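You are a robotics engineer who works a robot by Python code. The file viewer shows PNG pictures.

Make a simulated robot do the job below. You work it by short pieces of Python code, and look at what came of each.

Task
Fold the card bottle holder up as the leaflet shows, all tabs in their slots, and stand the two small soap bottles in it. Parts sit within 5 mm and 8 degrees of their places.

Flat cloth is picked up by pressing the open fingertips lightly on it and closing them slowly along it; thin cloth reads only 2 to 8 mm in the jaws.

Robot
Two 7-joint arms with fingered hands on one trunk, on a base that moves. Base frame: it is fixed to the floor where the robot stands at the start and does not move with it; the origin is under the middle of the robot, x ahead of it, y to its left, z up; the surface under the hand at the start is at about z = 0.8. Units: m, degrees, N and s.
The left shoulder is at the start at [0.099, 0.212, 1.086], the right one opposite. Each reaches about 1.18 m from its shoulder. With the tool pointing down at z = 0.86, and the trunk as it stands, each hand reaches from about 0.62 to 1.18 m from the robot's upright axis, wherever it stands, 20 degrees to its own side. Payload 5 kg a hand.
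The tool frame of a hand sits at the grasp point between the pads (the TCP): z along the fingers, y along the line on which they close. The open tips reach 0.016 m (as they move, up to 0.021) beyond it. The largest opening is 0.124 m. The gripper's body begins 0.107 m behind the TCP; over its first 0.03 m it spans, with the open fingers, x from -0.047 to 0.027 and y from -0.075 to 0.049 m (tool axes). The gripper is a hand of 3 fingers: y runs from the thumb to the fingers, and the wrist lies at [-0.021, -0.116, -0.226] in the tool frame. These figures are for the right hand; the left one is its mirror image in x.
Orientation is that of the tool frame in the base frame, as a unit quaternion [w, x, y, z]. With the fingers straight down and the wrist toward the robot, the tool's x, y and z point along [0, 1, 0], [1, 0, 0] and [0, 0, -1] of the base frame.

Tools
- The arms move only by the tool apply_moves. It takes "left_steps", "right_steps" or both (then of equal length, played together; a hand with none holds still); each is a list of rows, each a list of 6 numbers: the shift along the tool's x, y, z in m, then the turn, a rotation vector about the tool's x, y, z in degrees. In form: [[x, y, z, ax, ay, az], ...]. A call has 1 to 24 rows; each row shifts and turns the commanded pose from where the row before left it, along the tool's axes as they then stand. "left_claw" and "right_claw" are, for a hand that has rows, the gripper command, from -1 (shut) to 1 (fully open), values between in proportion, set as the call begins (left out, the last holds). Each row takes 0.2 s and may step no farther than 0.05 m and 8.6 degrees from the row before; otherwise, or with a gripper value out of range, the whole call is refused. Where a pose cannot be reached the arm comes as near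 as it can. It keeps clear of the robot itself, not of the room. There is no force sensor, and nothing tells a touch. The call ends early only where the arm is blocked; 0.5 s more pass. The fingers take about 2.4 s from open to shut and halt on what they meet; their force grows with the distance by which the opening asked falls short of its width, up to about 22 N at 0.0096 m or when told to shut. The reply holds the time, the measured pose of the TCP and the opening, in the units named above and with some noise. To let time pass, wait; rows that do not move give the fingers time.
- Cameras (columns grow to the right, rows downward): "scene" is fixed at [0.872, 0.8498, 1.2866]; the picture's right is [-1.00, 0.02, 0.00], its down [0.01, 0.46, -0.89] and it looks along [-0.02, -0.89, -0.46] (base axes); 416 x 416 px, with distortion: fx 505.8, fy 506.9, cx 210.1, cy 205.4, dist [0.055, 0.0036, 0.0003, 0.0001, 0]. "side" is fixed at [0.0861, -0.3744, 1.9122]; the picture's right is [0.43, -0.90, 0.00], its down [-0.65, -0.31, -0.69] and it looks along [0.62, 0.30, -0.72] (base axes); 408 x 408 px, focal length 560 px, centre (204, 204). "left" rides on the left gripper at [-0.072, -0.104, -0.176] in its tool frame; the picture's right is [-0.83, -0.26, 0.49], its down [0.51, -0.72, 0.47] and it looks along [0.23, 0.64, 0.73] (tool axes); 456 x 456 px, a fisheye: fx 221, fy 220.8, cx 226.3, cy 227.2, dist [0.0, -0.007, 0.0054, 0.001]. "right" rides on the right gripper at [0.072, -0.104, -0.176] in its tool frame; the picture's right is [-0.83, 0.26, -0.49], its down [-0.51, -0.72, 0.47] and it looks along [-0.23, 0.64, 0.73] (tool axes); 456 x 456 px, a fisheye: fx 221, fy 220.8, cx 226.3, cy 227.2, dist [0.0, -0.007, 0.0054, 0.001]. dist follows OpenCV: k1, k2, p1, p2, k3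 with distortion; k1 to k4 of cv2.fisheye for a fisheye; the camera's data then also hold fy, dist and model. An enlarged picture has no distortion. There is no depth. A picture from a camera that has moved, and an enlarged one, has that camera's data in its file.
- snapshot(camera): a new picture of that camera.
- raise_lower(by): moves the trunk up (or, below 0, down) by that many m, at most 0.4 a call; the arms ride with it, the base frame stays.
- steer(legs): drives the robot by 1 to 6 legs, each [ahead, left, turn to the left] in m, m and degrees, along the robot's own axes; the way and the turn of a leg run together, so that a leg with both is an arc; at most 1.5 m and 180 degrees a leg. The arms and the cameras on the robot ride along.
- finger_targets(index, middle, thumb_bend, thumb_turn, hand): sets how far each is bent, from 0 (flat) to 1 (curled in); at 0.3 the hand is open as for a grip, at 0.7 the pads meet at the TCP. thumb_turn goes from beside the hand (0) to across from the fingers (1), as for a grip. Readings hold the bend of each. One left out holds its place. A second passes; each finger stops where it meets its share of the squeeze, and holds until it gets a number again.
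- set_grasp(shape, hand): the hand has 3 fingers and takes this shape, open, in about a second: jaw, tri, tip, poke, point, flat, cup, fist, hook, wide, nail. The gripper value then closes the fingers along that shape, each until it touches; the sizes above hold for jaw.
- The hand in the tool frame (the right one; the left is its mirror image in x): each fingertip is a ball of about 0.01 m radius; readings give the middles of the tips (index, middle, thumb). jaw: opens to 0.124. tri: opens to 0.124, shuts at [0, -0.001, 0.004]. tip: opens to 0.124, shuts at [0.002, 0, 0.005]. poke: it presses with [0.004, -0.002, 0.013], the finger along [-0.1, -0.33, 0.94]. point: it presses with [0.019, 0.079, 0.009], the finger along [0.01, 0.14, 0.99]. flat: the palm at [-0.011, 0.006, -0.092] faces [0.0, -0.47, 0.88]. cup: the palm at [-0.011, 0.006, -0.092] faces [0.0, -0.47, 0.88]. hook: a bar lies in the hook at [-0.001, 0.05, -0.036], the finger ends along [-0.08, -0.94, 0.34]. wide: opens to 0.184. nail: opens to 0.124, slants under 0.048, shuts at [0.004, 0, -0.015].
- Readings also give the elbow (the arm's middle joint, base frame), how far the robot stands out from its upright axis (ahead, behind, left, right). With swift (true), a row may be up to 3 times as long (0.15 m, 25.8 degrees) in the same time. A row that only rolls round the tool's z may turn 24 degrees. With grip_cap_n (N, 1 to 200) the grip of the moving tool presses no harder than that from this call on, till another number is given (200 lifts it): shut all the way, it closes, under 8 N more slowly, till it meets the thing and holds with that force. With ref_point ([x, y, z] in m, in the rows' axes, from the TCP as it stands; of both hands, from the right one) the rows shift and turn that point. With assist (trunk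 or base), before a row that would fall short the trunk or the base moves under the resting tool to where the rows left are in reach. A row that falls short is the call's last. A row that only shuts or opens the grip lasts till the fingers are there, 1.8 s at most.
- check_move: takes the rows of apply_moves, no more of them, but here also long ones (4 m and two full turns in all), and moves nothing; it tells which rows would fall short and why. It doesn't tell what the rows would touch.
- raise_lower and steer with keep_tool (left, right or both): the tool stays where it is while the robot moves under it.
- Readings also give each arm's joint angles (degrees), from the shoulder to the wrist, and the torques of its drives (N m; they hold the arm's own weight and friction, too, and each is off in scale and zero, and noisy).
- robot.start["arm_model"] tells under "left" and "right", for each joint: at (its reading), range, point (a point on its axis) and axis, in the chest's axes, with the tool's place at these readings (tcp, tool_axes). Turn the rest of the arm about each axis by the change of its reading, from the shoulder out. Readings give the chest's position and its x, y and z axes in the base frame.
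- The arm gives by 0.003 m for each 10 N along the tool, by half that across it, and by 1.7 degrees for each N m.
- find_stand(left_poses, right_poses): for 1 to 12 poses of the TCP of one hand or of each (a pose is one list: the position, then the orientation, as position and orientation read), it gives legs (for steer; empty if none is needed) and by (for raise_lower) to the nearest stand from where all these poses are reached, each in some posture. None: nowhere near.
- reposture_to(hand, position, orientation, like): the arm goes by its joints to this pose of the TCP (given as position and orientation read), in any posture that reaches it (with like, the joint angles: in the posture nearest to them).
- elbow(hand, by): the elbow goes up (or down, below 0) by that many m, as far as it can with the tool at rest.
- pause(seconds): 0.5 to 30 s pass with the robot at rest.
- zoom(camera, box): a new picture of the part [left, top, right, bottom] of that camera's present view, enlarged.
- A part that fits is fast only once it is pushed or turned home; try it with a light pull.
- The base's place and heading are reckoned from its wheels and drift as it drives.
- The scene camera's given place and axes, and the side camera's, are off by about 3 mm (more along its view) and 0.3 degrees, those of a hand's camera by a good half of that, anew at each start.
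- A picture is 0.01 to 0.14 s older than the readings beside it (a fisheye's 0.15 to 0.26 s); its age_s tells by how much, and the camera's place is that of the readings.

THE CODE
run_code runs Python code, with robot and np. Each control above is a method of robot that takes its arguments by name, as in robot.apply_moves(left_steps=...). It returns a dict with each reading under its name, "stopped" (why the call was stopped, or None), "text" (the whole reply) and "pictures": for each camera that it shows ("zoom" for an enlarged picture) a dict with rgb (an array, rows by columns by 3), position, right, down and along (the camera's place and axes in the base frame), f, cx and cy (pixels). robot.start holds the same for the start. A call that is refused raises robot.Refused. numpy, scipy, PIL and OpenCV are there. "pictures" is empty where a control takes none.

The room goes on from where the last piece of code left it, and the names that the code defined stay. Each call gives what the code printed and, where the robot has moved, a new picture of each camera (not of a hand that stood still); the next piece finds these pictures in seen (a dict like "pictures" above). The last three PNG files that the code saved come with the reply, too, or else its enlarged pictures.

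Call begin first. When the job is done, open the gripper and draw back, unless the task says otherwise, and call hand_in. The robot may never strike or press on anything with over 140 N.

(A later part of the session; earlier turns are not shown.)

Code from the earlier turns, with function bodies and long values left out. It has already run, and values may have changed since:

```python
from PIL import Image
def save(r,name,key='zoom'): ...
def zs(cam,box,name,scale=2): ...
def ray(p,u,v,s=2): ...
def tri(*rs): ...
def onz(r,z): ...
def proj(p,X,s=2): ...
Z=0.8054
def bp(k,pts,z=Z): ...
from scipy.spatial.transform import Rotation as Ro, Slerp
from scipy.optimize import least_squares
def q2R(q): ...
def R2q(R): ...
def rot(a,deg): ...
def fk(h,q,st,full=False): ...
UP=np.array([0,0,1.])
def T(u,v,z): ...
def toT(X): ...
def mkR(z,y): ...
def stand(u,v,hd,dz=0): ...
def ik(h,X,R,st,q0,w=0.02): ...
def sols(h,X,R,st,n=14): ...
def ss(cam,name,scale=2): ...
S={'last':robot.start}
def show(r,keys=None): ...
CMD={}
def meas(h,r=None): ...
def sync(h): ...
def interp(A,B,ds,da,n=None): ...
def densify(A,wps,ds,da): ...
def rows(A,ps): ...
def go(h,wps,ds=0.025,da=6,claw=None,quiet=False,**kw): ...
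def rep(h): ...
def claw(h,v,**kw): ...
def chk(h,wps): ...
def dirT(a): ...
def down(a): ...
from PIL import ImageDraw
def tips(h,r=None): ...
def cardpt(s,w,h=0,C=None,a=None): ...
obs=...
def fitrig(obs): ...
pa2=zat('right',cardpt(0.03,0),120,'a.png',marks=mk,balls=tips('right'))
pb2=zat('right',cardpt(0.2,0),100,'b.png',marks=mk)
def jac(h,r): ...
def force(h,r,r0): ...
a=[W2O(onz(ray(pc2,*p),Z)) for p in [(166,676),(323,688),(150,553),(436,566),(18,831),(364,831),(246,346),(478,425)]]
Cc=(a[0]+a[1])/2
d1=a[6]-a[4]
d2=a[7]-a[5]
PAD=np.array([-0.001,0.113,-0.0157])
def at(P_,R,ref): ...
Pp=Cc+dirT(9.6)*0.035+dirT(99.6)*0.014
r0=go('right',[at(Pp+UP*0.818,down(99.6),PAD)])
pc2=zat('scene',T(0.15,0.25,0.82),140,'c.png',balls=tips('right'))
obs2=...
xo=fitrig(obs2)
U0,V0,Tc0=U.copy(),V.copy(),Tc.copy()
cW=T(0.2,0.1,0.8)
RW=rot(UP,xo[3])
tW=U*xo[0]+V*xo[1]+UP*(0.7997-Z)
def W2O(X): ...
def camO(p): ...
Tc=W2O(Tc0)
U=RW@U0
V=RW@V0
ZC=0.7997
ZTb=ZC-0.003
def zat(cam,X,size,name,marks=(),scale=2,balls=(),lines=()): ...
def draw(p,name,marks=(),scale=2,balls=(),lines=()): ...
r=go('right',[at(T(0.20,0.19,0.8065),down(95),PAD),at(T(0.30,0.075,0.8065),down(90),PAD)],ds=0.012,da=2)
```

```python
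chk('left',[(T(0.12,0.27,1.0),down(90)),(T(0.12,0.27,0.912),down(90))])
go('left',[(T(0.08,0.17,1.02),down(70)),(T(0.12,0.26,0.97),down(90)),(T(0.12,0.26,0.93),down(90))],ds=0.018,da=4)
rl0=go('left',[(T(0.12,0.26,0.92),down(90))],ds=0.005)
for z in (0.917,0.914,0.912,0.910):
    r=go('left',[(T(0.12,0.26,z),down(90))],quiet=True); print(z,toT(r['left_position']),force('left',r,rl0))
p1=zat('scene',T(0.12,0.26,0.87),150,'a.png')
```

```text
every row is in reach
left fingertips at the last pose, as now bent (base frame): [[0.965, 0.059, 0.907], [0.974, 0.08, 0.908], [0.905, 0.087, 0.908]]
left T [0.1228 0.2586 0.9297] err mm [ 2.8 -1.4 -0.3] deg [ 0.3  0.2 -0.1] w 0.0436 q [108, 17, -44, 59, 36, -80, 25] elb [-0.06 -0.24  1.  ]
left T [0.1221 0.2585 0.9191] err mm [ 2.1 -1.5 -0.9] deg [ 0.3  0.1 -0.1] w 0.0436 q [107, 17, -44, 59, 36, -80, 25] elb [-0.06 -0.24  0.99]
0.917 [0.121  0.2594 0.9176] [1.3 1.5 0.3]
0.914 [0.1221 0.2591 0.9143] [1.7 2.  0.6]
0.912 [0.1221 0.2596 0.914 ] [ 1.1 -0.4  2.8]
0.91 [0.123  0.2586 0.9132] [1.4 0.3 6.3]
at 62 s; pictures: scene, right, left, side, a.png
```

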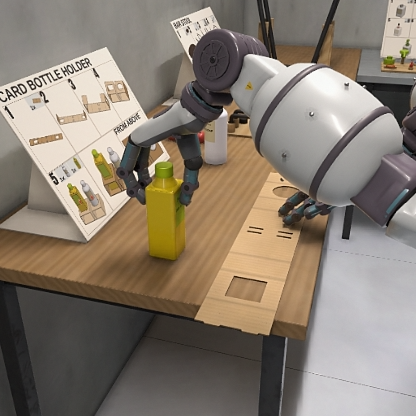

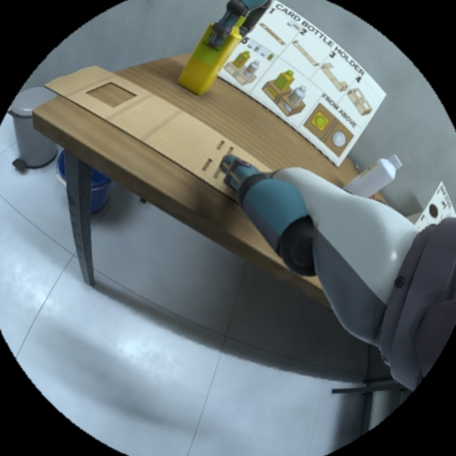

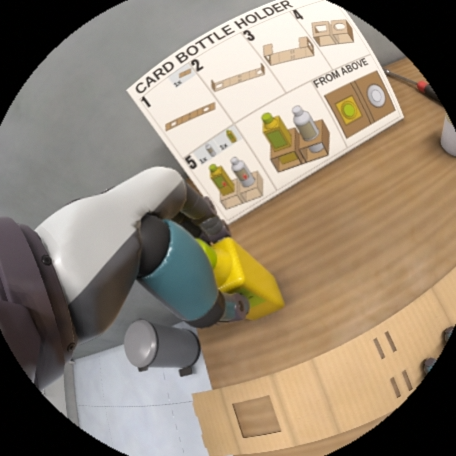

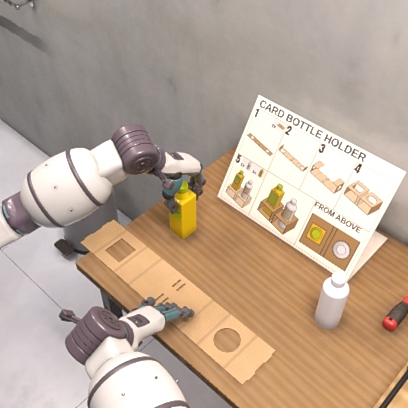

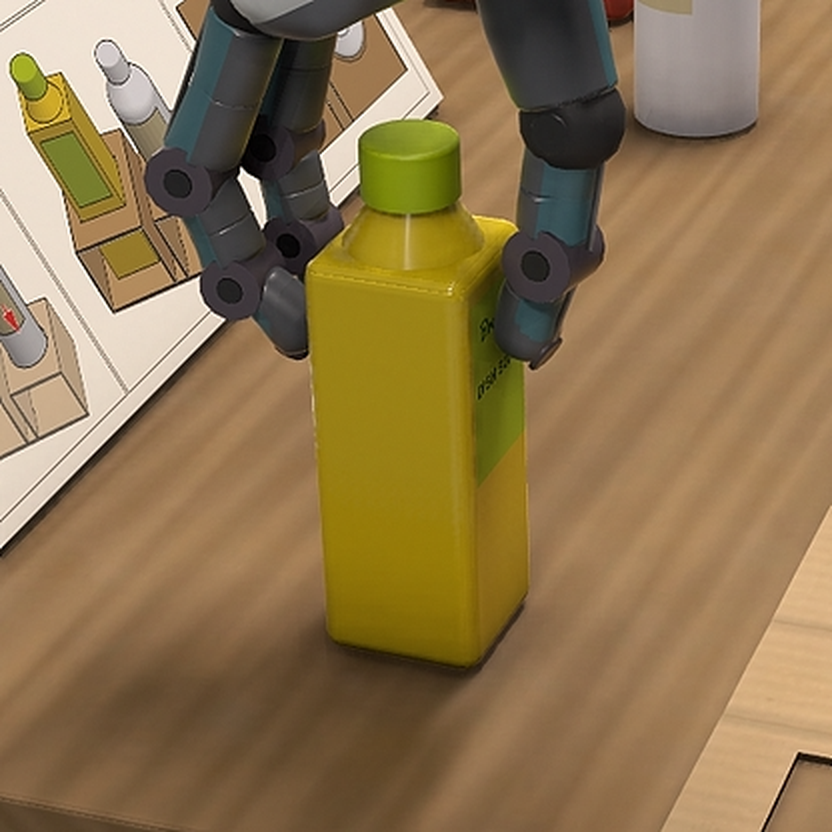

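```python
rep('right'); print(S['last']['chest position'],S['last']['right_fingertips'],S['last']['right_bend'])
go('left',[(T(0.12,0.26,0.912),down(90))])
claw('left',0.6)
go('left',[(T(0.12,0.26,1.02),down(90))],ds=0.015)
rep('right'); print(S['last']['chest position'],S['last']['right_fingertips'])
go('left',[(T(0.06,0.05,1.05),down(80))],ds=0.025)
rep('right'); print(S['last']['chest position'],S['last']['right_fingertips'])
p1=zat('scene',T(0.2,0.1,0.8),240,'a.png')
```

```text
right T [ 0.2991 -0.0413  0.7913] err mm [ 0.1 -3.3  0.5] deg [-0.7 -0.2 -0.1] w 0.0461 q [116, 37, -92, 114, -136, 79, -99] elb [ 0.74 -0.3   1.05]
[-0.0319, 0.2488, 1.1223] [[0.0236, 0.1094, -0.02], [-0.0157, 0.1243, -0.0173], [0.0497, 0.0704, -0.0579]] [0.05, 0.04, 0.32, 0.0]
left T [0.123  0.2584 0.9133] err mm [ 3.  -1.6  1.3] deg [ 0.1  0.2 -0.1] w 0.0436 q [107, 18, -44, 60, 35, -80, 25] elb [-0.06 -0.24  0.99]
left w 0.1 [0.38, 0.38, 0.38, 0.99] [[-0.0094, 0.0596, 0.0047], [0.0158, 0.0587, 0.0051], [-0.0001, -0.0609, 0.0039]] None
left T [0.1226 0.2587 1.02  ] err mm [ 2.6 -1.3  0. ] deg [ 0.4  0.2 -0.1] w 0.1 q [115, 16, -43, 56, 38, -85, 23] elb [-0.05 -0.22  1.05]
right T [ 0.3    -0.0404  0.7926] err mm [ 1.  -2.4  1.8] deg [-1.  -0.4 -0.2] w 0.0452 q [117, 37, -92, 114, -136, 80, -99] elb [ 0.74 -0.29  1.05]
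[-0.0322, 0.2476, 1.1185] [[0.027, 0.1103, -0.0216], [-0.0148, 0.1226, -0.0161], [0.0502, 0.0701, -0.0579]]
left T [0.0605 0.0477 1.0494] err mm [ 0.5 -2.3 -0.6] deg [-0.3  0.1  0.1] w 0.1 q [102, 36, -34, 100, 51, -102, 28] elb [-0.2  -0.3   0.98]
right T [ 0.3004 -0.04    0.793 ] err mm [ 1.4 -2.   2.2] deg [-1.1 -0.2  0.1] w 0.0443 q [116, 37, -92, 114, -137, 79, -99] elb [ 0.74 -0.3   1.05]
[-0.0322, 0.2496, 1.1204] [[0.0301, 0.1104, -0.0202], [-0.0158, 0.1221, -0.0162], [0.0516, 0.0689, -0.0579]]
at 70 s; pictures: scene, left, side, a.png
```

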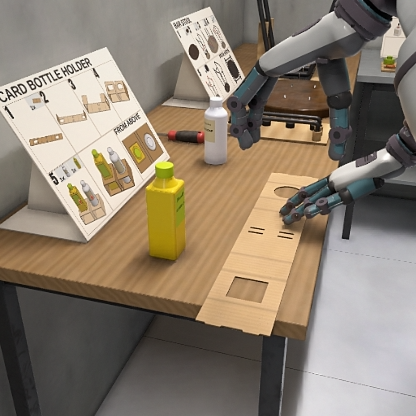

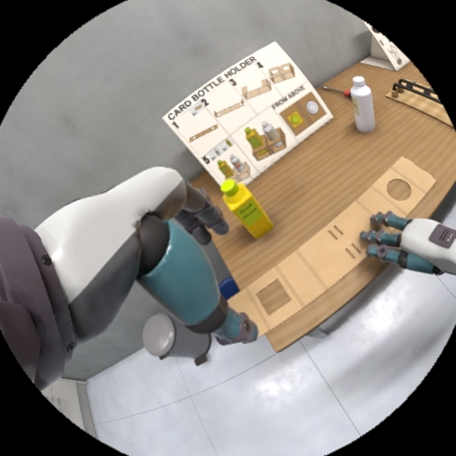

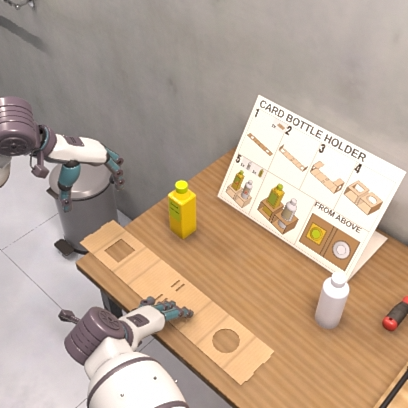

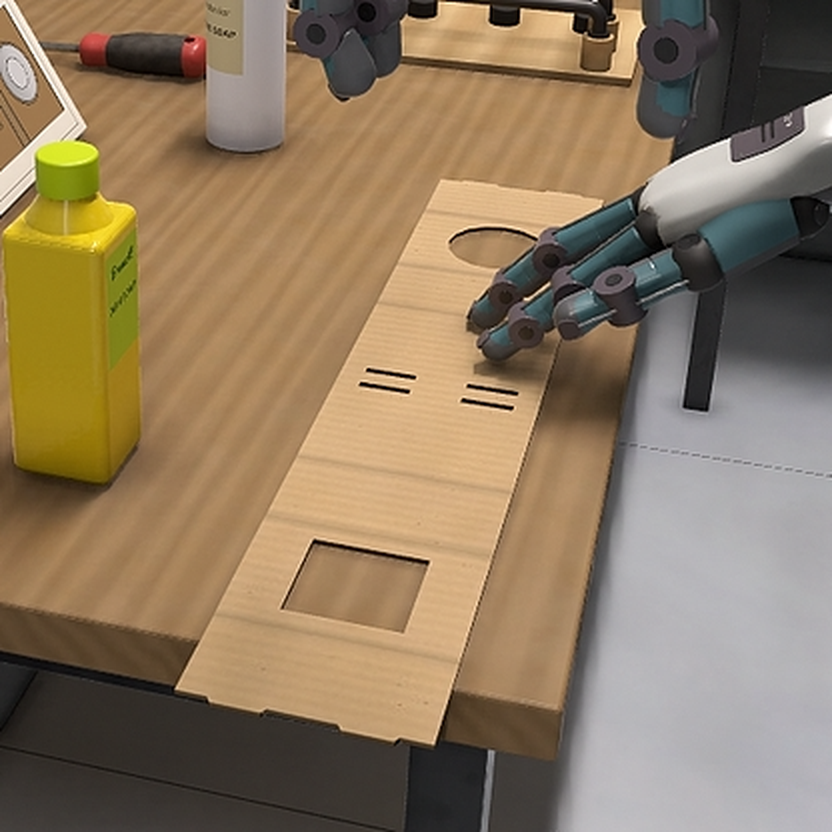

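```python
go('right',[at(T(0.30,0.075,0.83),down(90),PAD)],ds=0.008)
r=robot.finger_targets(index=0.11,middle=0.05,hand='right'); S['last']=r; print(r['right_fingertips'])
# card model: pose (u,v,yaw) + fold angles
S1,L1,L2,L3,TAB,HW=0.0875,0.0553,0.0805,0.0530,0.003,0.055
def cframe(c):
    return T(c[0],c[1],ZC),dirT(c[2]),dirT(c[2]+90)
def cp(c,s,w,h=0):
    o,a,b=cframe(c); return o+a*s+b*w+UP*h   # s>0: right
def fitcard(ob,c0):
    def f(c):
        o=[]
        for p,px,(s,w) in ob:
            o+=list((onz(ray(p,*px),ZC)-cp(c,s,w))[:2]*1000)
        return o
    s=least_squares(f,c0,x_scale=[.001,.001,.1]); print('card',s.x,np.array(s.fun).round(1)); return s.x
card=fitcard([(p1,(175,689),(-0.2763,0.055)),(p1,(434,744),(-0.2763,-0.055)),(p1,(440,180),(0.2763,0.055)),(p1,(602,199),(0.2763,-0.055)),(p1,(388,380),(0,0.028)),(p1,(490,397),(0,-0.028))],[0.25,0.08,0])
```

```text
right T [ 0.3002 -0.0429  0.8125] err mm [ 1.2 -4.9 -1.8] deg [-0.2 -0.3 -0.2] w 0.0443 q [118, 37, -90, 114, -134, 81, -100] elb [ 0.74 -0.3   1.06]
[[0.0125, 0.1029, -0.0143], [-0.0158, 0.1221, -0.0162], [0.0516, 0.0689, -0.0579]]
card [ 0.2349  0.0958 -0.815 ] [-0.4 -0.5  0.5 -0.4 -0.2  1.   0.5 -0.8 -0.4 -0.2 -0.   1. ]
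at 73 s; pictures: scene, right, side
```

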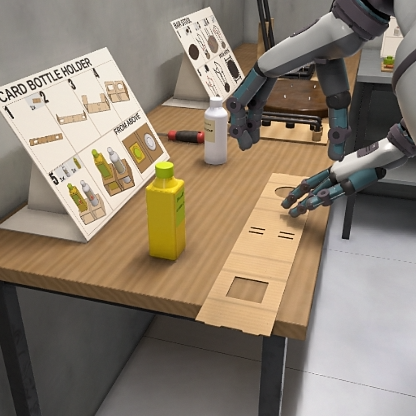

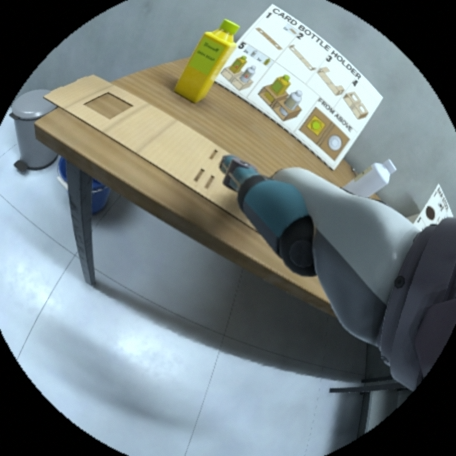

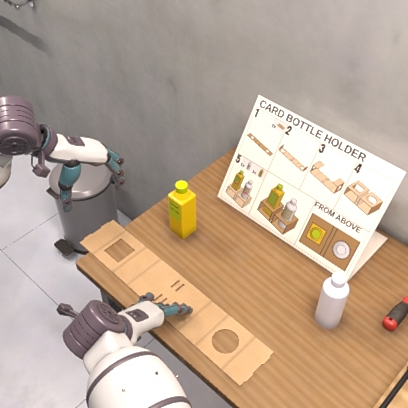

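```python
Pp=cp(card,0.028,0.022); Pp[2]=0
go('right',[at(Pp+UP*0.83,down(90),PAD)],ds=0.015)
r0=go('right',[at(Pp+UP*0.818,down(90),PAD)],ds=0.006)
r=go('right',[at(Pp+UP*0.8075,down(90),PAD)],ds=0.003); print(force('right',r,r0),[toT(t).round(4) for t in tips('right')[:2]])
dP=U*0.035-V*0.068
r=go('right',[at(Pp+dP+UP*0.8075,down(90.8),PAD)],ds=0.007); print(force('right',r,r0),[toT(t).round(4) for t in tips('right')[:2]])
p1=zat('scene',T(0.18,0.03,0.8),220,'a.png')
```

```text
right T [0.263  0.0005 0.8149] err mm [ 0.7 -3.8  0.6] deg [ 0.2 -0.3 -0.2] w 0.0519 q [118, 31, -90, 106, -133, 79, -102] elb [ 0.7  -0.27  1.06]
right T [ 0.2638 -0.0006  0.7991] err mm [ 1.5 -4.9 -3.2] deg [ 0.1 -0.3 -0.2] w 0.0519 q [117, 31, -90, 106, -134, 79, -101] elb [ 0.7  -0.27  1.05]
right T [ 0.2633 -0.      0.7922] err mm [ 1.  -4.4  0.4] deg [-0.8 -0.3 -0.1] w 0.0516 q [117, 31, -91, 106, -136, 78, -101] elb [ 0.7  -0.27  1.05]
[-1.1  0.3  3.4] [array([0.2491, 0.1109, 0.8143]), array([0.2783, 0.1236, 0.8114])]
right T [ 0.3005 -0.0682  0.7917] err mm [ 1.7 -4.6 -0.1] deg [-0.9 -0.4  0. ] w 0.0504 q [116, 38, -91, 118, -137, 81, -98] elb [ 0.75 -0.3   1.04]
[1.2 1.5 8. ] [array([0.283 , 0.0414, 0.8133]), array([0.3139, 0.0556, 0.8111])]
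at 79 s; pictures: scene, right, side, a.png
```

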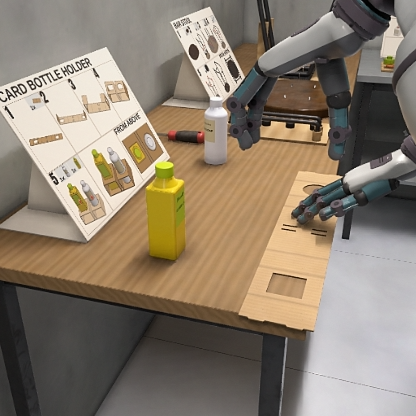

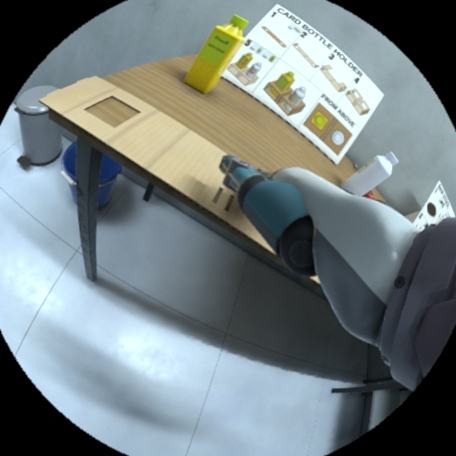

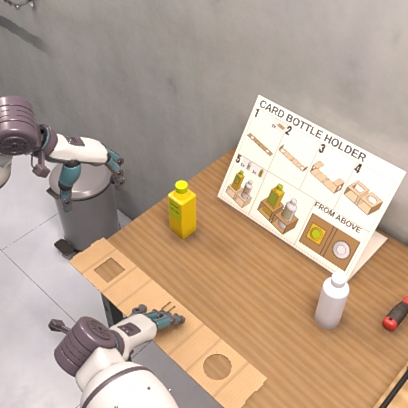

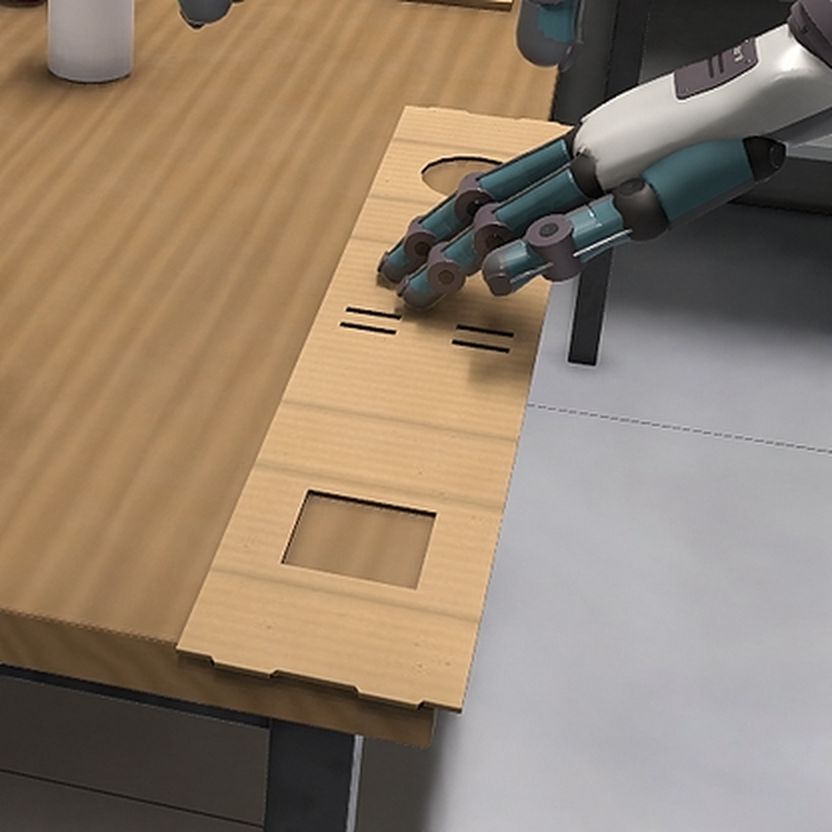

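```python
card=fitcard([(p1,(176,647),(-0.2763,0.055)),(p1,(461,708),(-0.2763,-0.055)),(p1,(406,106),(0.2763,0.055)),(p1,(371,321),(0,0.028)),(p1,(483,338),(0,-0.028))],card)
print(toT(onz(ray(p1,432,706),ZTb)))
```

```text
card [ 0.2636  0.0376 -1.2859] [-0.8 -1.2  0.2 -0.5  0.3  0.8  0.1  0.6  0.3  0.2]
[-0.0119 -0.0003  0.7967]
at 79 s; pictures: none, as the robot has not moved
```

```python
dP=U*0.035-V*0.088
r=go('right',[at(Pp+dP+UP*0.8075,down(93),PAD)],ds=0.004); print(force('right',r,r0),[toT(t).round(4) for t in tips('right')[:2]])
def outline(c):
    pts=[(-0.2763,-HW),(0.2763,-HW),(0.2763,HW),(-0.2763,HW)]
    return [(cp(c,*pts[i]),cp(c,*pts[(i+1)%4])) for i in range(4)]
p1=zat('scene',T(0.18,0.03,0.8),220,'a.png',lines=outline([0.264,0.019,0]))
```

```text
right T [ 0.3029 -0.0866  0.7934] err mm [-0.2 -3.1  1.6] deg [-1.1 -0.1 -0.3] w 0.0525 q [116, 40, -91, 121, -138, 80, -98] elb [ 0.76 -0.31  1.04]
[-3.5  2.9 12.3] [array([0.2848, 0.016 , 0.811 ]), array([0.315 , 0.0363, 0.8109])]
at 81 s; pictures: scene, right, side, a.png
```

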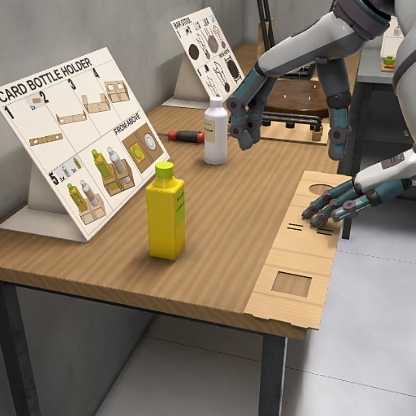

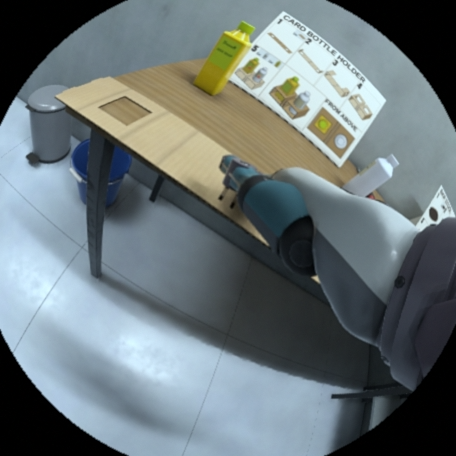

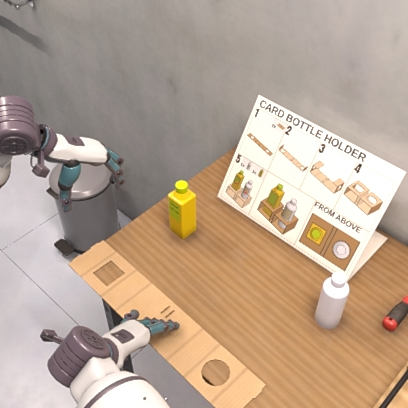

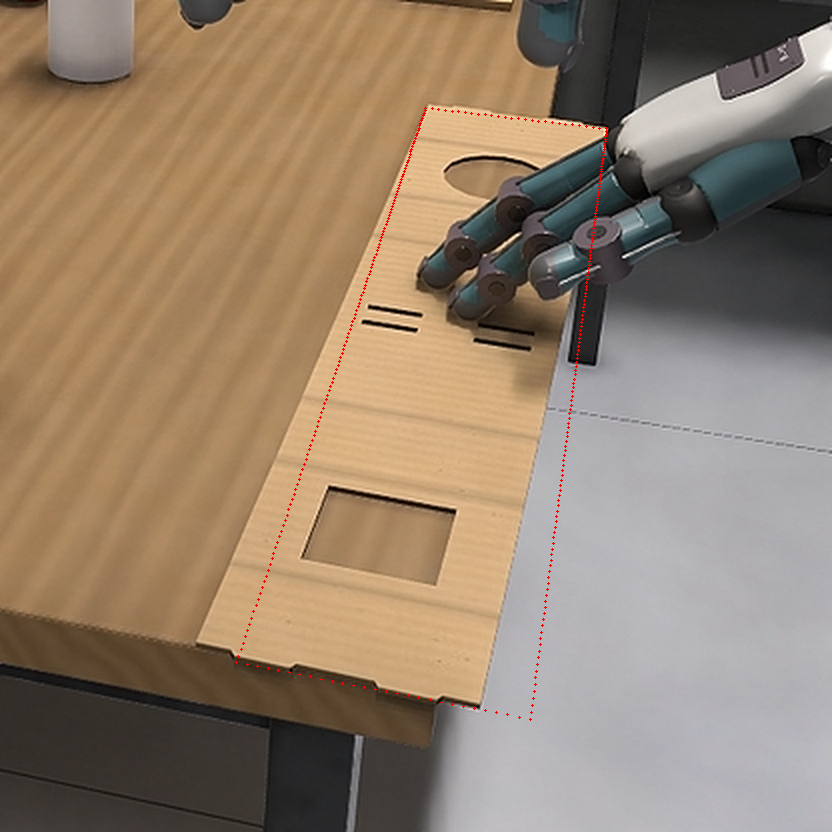

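```python
card=fitcard([(p1,(196,643),(-0.2763,0.055)),(p1,(481,704),(-0.2763,-0.055)),(p1,(427,105),(0.2763,0.055)),(p1,(393,318),(0,0.028)),(p1,(505,336),(0,-0.028))],card)
def horiz(side,roll,yaw=0,cy=0):
    # side=-1 left half, +1 right half; thumb outside; roll = fold angle of the pinched panel; yaw turns tool z inward within the panel plane
    b=dirT(90+cy); R=mkR(b,UP); R=rot(UP,side*yaw)@R
    return rot(b,-side*roll)@R
hL=T(0.264-0.2233,-0.025,ZC)
def arc(h0,r,side,a): return h0+rot(V,-side*a)@(U*side*r)
path=[(T(0.01,-0.13,1.0),down(90)),(T(0.01,-0.13,0.95),rot(U,45)@down(90)),(T(0.01,-0.13,0.9),horiz(-1,0)),(T(0.01,-0.10,0.8),horiz(-1,0))]+[(arc(hL,0.028,-1,a),horiz(-1,a)) for a in (0,30,60,90,120,140)]
chk('left',path)
```

```text
card [ 0.2686  0.0277 -1.867 ] [-0.3 -0.2  0.4 -0.4  0.5  0.9 -0.5 -0.2 -0.2 -0.1]
left hand would fall short: row 2, 3, 4 (row 2: joint 4 at its end (1 is at the shoulder); short by 0.019 m and 17.0 degrees; another posture of the arm reaches the last pose; with assist the robot looks for a place from which the rows are in reach)
left fingertips at the last pose, as now bent (base frame): [[0.671, 0.193, 0.767], [0.665, 0.175, 0.783], [0.693, 0.26, 0.865]]
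at 81 s; pictures: scene, side
```

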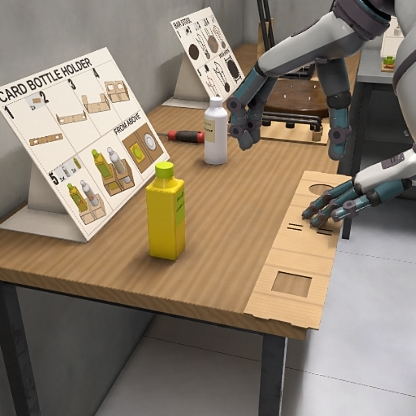

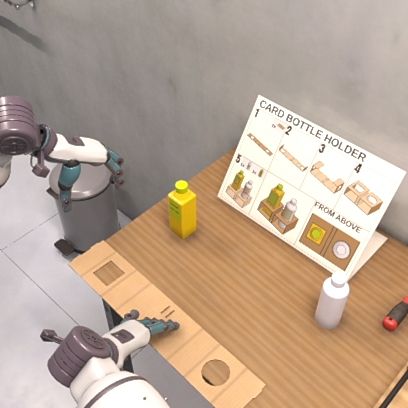

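```python
pre=[(T(-0.13,0.03,1.02),down(90)),(T(-0.16,0.02,0.88),rot(U,45)@down(90)),(T(-0.14,-0.05,0.80),horiz(-1,0)),(T(-0.06,-0.09,0.80),horiz(-1,0)),(T(0.015,-0.09,0.8),horiz(-1,0))]
path=pre+[(arc(hL,0.028,-1,a),horiz(-1,a)) for a in (0,30,60,90,120,140)]
chk('left',path)
q=np.array(S['last']['left_joint angles'],float); stt=S['last']
for i,(X,R) in enumerate(densify(CMD['left'],path,0.05,15)):
    q,e=ik('left',X,R,stt,q); 
    if i%2==0: print(i,toT(X).round(2),q.round(0),round(e,1),toT(fk('left',q,stt,True)[2][3]).round(2))
```

```text
every row is in reach
left fingertips at the last pose, as now bent (base frame): [[0.671, 0.193, 0.767], [0.665, 0.175, 0.783], [0.693, 0.26, 0.865]]
0 [0.01 0.05 1.04] [ 100.   39.  -32.  100.   52. -101.   27.] 0.0 [-0.23 -0.33  0.98]
2 [-0.08  0.03  1.03] [ 96.  47. -28. 100.  53. -98.  25.] 0.0 [-0.28 -0.37  0.97]
4 [-0.14  0.03  0.97] [ 77.  56. -18. 110.  47. -78.  27.] 0.0 [-0.33 -0.48  0.92]
6 [-0.16  0.02  0.88] [ 41.  46.   2. 117.  20. -39.  29.] 0.0 [-0.29 -0.61  0.78]
8 [-0.15 -0.03  0.83] [ 28.  23.  12. 112.   6.   5.  20.] 0.0 [-0.14 -0.7   0.67]
10 [-0.1  -0.07  0.8 ] [ 25.  13.  12. 107.   3.  28.  14.] 0.0 [-0.06 -0.73  0.64]
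12 [-0.02 -0.09  0.8 ] [ 23.   7.   8. 112.   1.  27.   9.] 0.0 [-0.01 -0.75  0.64]
14 [ 0.01 -0.06  0.8 ] [ 27.   4.   5. 110.  -1.  26.   7.] 0.0 [ 0.02 -0.72  0.63]
16 [ 0.01 -0.03  0.81] [ 31.  11.   2. 107.  -7.  24.   4.] 0.0 [-0.04 -0.69  0.64]
18 [ 0.02 -0.03  0.82] [ 31.  28.  -4. 111. -18.  18.  -1.] 0.0 [-0.17 -0.68  0.68]
20 [ 0.03 -0.02  0.83] [ 37.  48. -18. 117. -26.   4.  -5.] 0.0 [-0.29 -0.64  0.78]
22 [ 0.05 -0.03  0.83] [ 67.  67. -54. 122. -14. -14. -24.] 0.0 [-0.37 -0.55  0.94]
24 [ 0.06 -0.03  0.82] [ 89.  67. -77. 126.   9. -31. -57.] 0.0 [-0.37 -0.5   0.99]
at 81 s; pictures: scene, side
```

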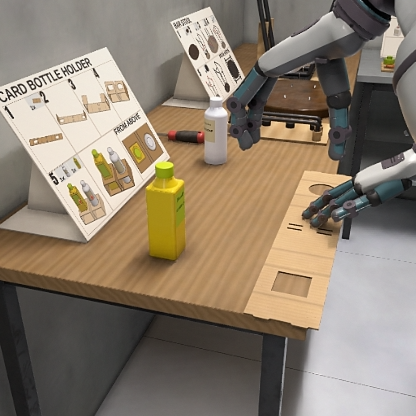

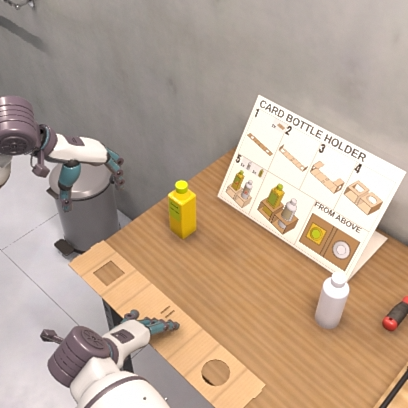

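```python
go('right',[at(Pp+dP+UP*0.84,down(93),PAD)],ds=0.008)
r=robot.finger_targets(index=0.11,middle=0.05,hand='right'); S['last']=r
go('left',pre[:4],ds=0.025,da=5,claw=-0.35)
print(S['last']['chest position']); rep('right')
p1=zat('scene',T(0.18,0.03,0.8),220,'a.png',lines=outline(card))
```

```text
right T [ 0.3037 -0.0891  0.8215] err mm [ 0.6 -5.6 -2.8] deg [-0.  -0.3 -0.2] w 0.052 q [118, 40, -90, 121, -133, 82, -99] elb [ 0.76 -0.31  1.06]
left T [-0.0556 -0.0924  0.8014] err mm [ 4.4 -2.4  1.4] deg [ 0.1  0.3 -0. ] w 0.0417 q [24, 4, 14, 112, -12, 27, 23] elb [ 0.01 -0.75  0.64]
[-0.0328, 0.2485, 1.12]
right T [ 0.304  -0.0891  0.8216] err mm [ 0.9 -5.6 -2.7] deg [ 0.1 -0.2 -0.2] w 0.0522 q [118, 40, -90, 121, -133, 82, -99] elb [ 0.76 -0.31  1.06]
at 90 s; pictures: scene, right, left, side, a.png
```

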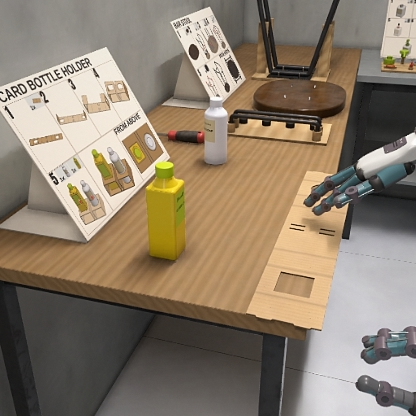

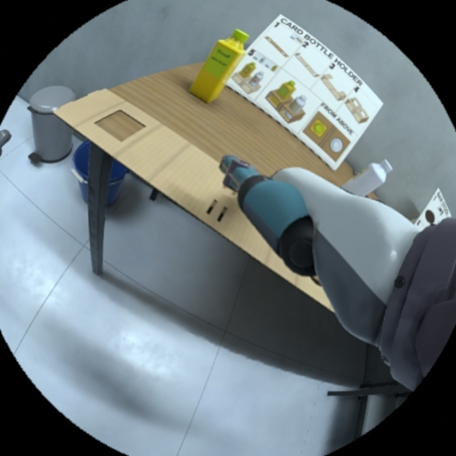

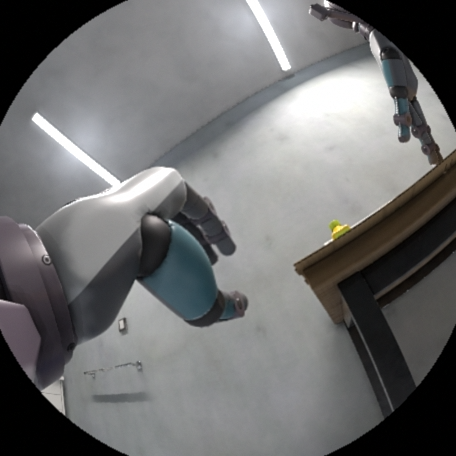

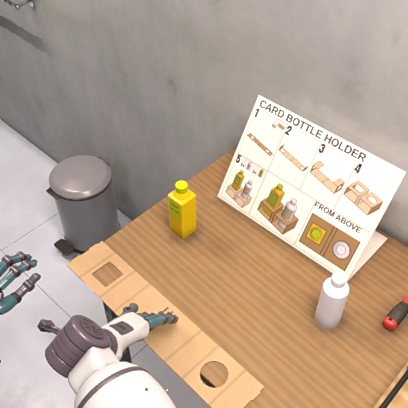

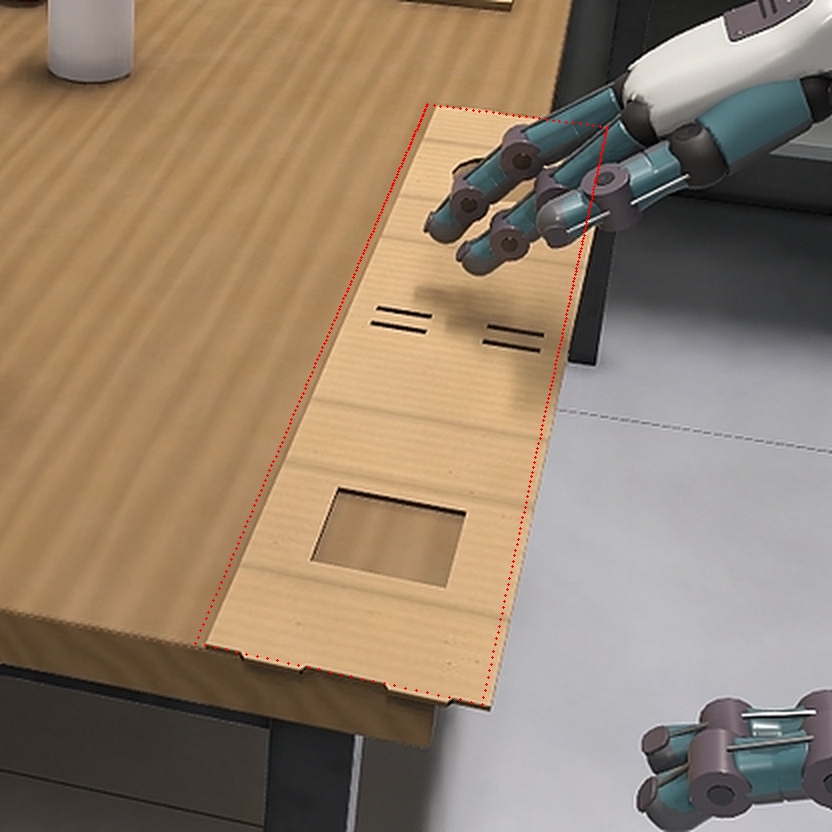

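```python
def settle(h,n=3):
    Xs=[];Rs=[]
    for i in range(n):
        r=robot.pause(seconds=0.5); S['last']=r; X,R=meas(h); Xs.append(X);Rs.append(R)
    return np.mean(Xs,0),Ro.from_matrix(Rs).mean().as_matrix()
def resync(h,n=3): CMD[h]=settle(h,n)
def goto(h,X,R,**kw):
    go(h,[(X,R)],quiet=True,**kw); resync(h); return go(h,[(X,R)])
card=fitcard([(p1,(205,644),(-0.2763,0.055)),(p1,(491,707),(-0.2763,-0.055)),(p1,(433,105),(0.2763,0.055)),(p1,(401,320),(0,0.028)),(p1,(514,339),(0,-0.028))],card)
Pp=cp(card,-0.115,0.028); Pp[2]=0
r0=goto('right',*at(Pp+UP*0.825,down(90),PAD),ds=0.02)
r=go('right',[at(Pp+UP*0.8075,down(90),PAD)],ds=0.003); print(force('right',r,r0),[toT(t).round(4) for t in tips('right')[:2]])
r=go('right',[at(Pp-V*0.008+UP*0.8075,down(92),PAD)],ds=0.002); print(force('right',r,r0),[toT(t).round(4) for t in tips('right')[:2]])
p1=zat('scene',T(0.18,0.03,0.8),220,'a.png',lines=outline([0.268,0.019,0]))
```

```text
card [ 0.2683  0.0238 -1.9273] [-0.3 -1.   0.4 -0.2  0.7 -0.7 -0.5  0.4 -0.3  1.4]
right T [ 0.1531 -0.0562  0.8096] err mm [-0.2  1.2  0.3] deg [ 0.1 -0.2  0.1] w 0.0522 q [117, 20, -90, 107, -135, 88, -93] elb [ 0.61 -0.23  1.04]
right T [ 0.1542 -0.0554  0.7941] err mm [0.9 2.  2.3] deg [-0.5 -0.2  0.1] w 0.0522 q [116, 20, -91, 107, -136, 87, -92] elb [ 0.62 -0.24  1.04]
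[ 0.5 -0.6  4.5] [array([0.1408, 0.0555, 0.8153]), array([0.1689, 0.0689, 0.8125])]
right T [ 0.1582 -0.0625  0.7964] err mm [1.  2.8 4.6] deg [-1.  -0.   0.6] w 0.0519 q [116, 21, -91, 108, -137, 86, -93] elb [ 0.62 -0.24  1.04]
[-3.4  3.5  5.9] [array([0.1426, 0.0388, 0.8116]), array([0.1702, 0.0599, 0.8119])]
at 98 s; pictures: scene, right, left, side, a.png
```

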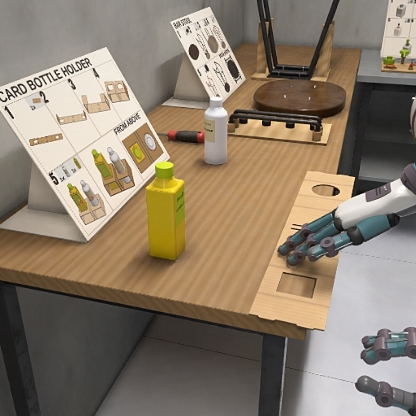

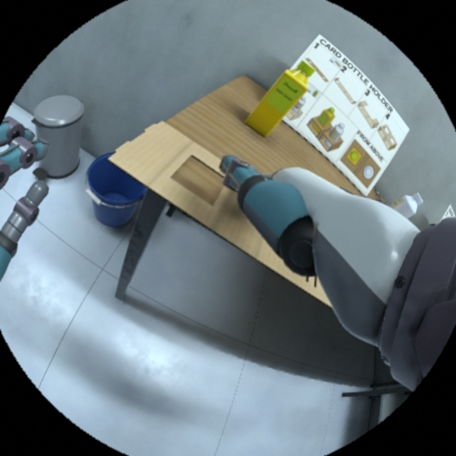

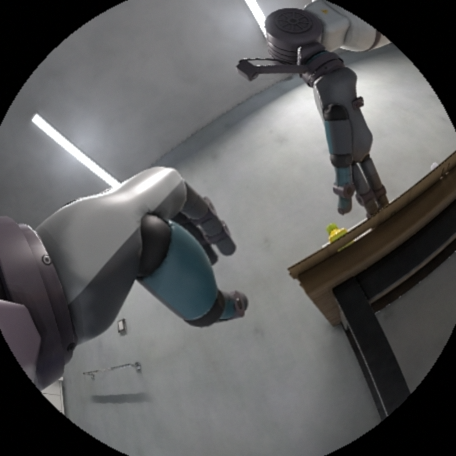

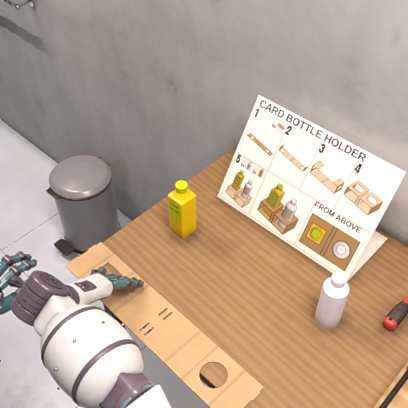

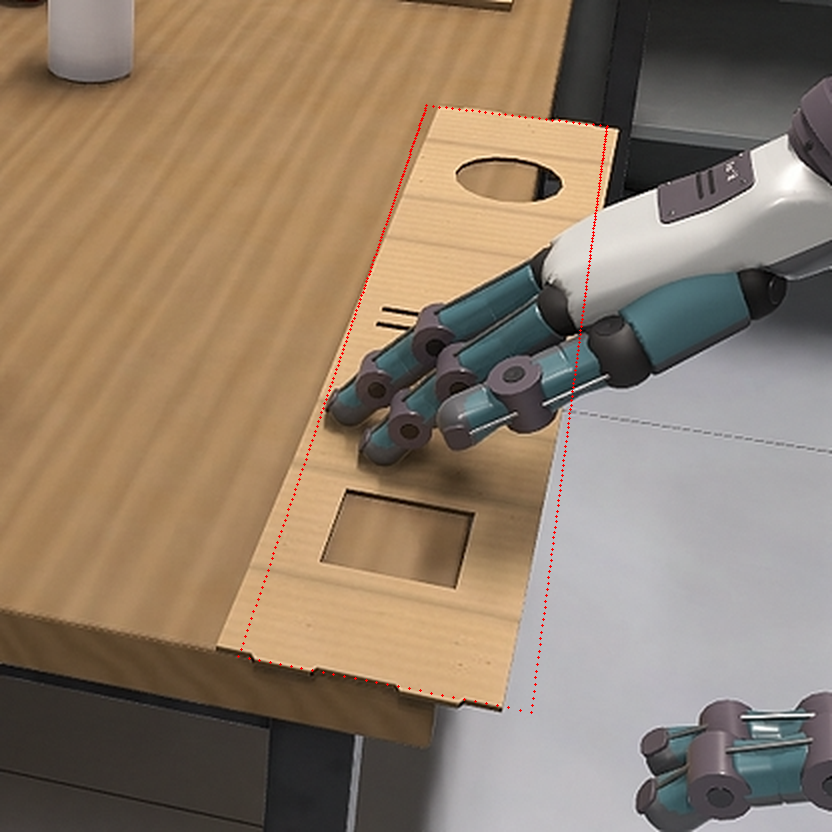

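```python
r=go('right',[at(Pp-V*0.009+UP*0.808,down(96),PAD)],ds=0.002,da=1); print(force('right',r,r0),[toT(t).round(4) for t in tips('right')[:2]])
p1=zat('scene',T(0.18,0.03,0.8),220,'a.png',lines=outline([0.268,0.019,0]))
```

```text
right T [ 0.1656 -0.0638  0.7936] err mm [0.5 2.1 1.3] deg [-0.3  0.2  0.3] w 0.0518 q [116, 23, -91, 110, -136, 83, -96] elb [ 0.64 -0.25  1.04]
[-0.   0.9  4. ] [array([0.1413, 0.042 , 0.8121]), array([0.1686, 0.0594, 0.8098])]
at 99 s; pictures: scene, right, left, side, a.png
```

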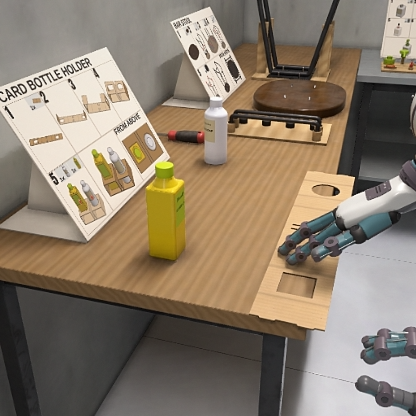

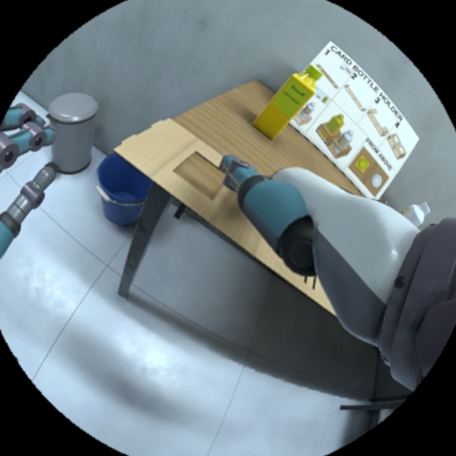

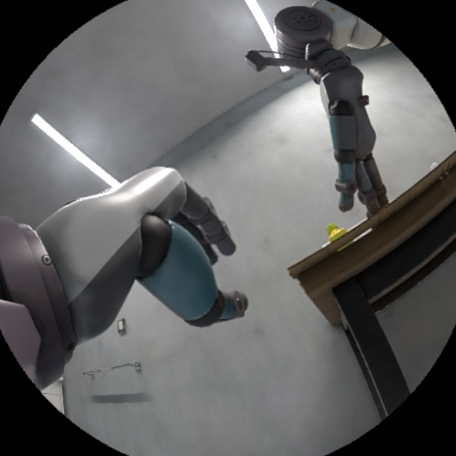

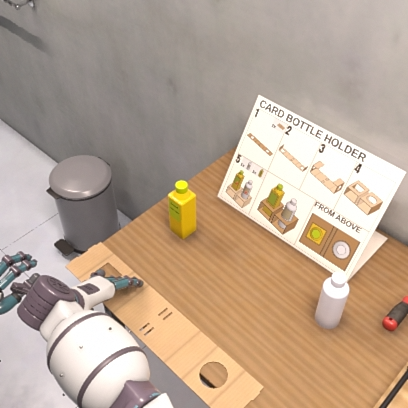

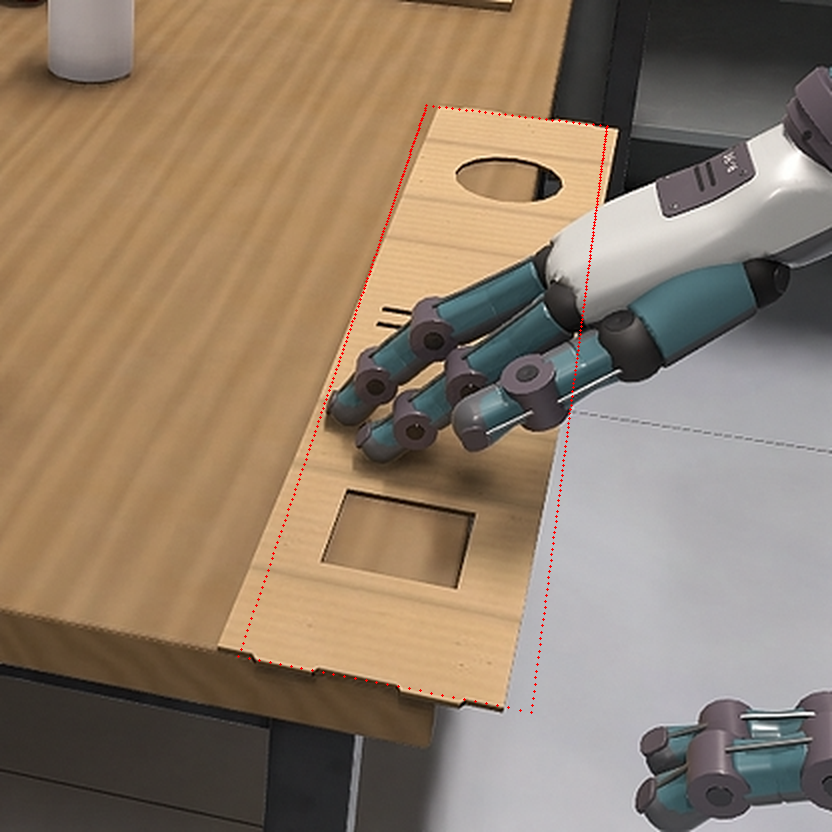

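```python
go('right',[at(Pp-V*0.006+UP*0.83,down(94),PAD)],ds=0.005)
r=robot.finger_targets(index=0.11,middle=0.05,hand='right'); S['last']=r
Ph=T(0.305,0.045,0)
r0=goto('right',*at(Ph+UP*0.825,down(90),PAD),ds=0.02)
goto('left',T(0.018,-0.075,ZC-0.0015),horiz(-1,0),ds=0.02)
p1=zat('scene',T(0.18,0.0,0.8),220,'a.png',balls=tips('left'))
p2=zat('right',T(0.06,0.0,0.8),130,'b.png',balls=tips('left'))
p3=zat('left',T(0.02,-0.03,0.8),160,'c.png',balls=tips('left'))
```

```text
right T [ 0.1622 -0.0613  0.8153] err mm [1.  1.8 1. ] deg [-0.2  0.3  0.4] w 0.0519 q [118, 22, -90, 109, -134, 85, -95] elb [ 0.63 -0.24  1.05]
right T [ 0.3026 -0.0675  0.8093] err mm [-1.4  0.5  0. ] deg [-0.4 -0.2  0.1] w 0.0519 q [118, 38, -91, 118, -135, 82, -97] elb [ 0.75 -0.3   1.05]
left T [ 0.0183 -0.0772  0.7982] err mm [ 0.3 -2.2  0. ] deg [ 0.1  0.  -0. ] w 0.0417 q [25, -1, 9, 112, -15, 26, 18] elb [ 0.06 -0.74  0.63]
at 109 s; pictures: scene, right, left, side, a.png, b.png, c.png
```

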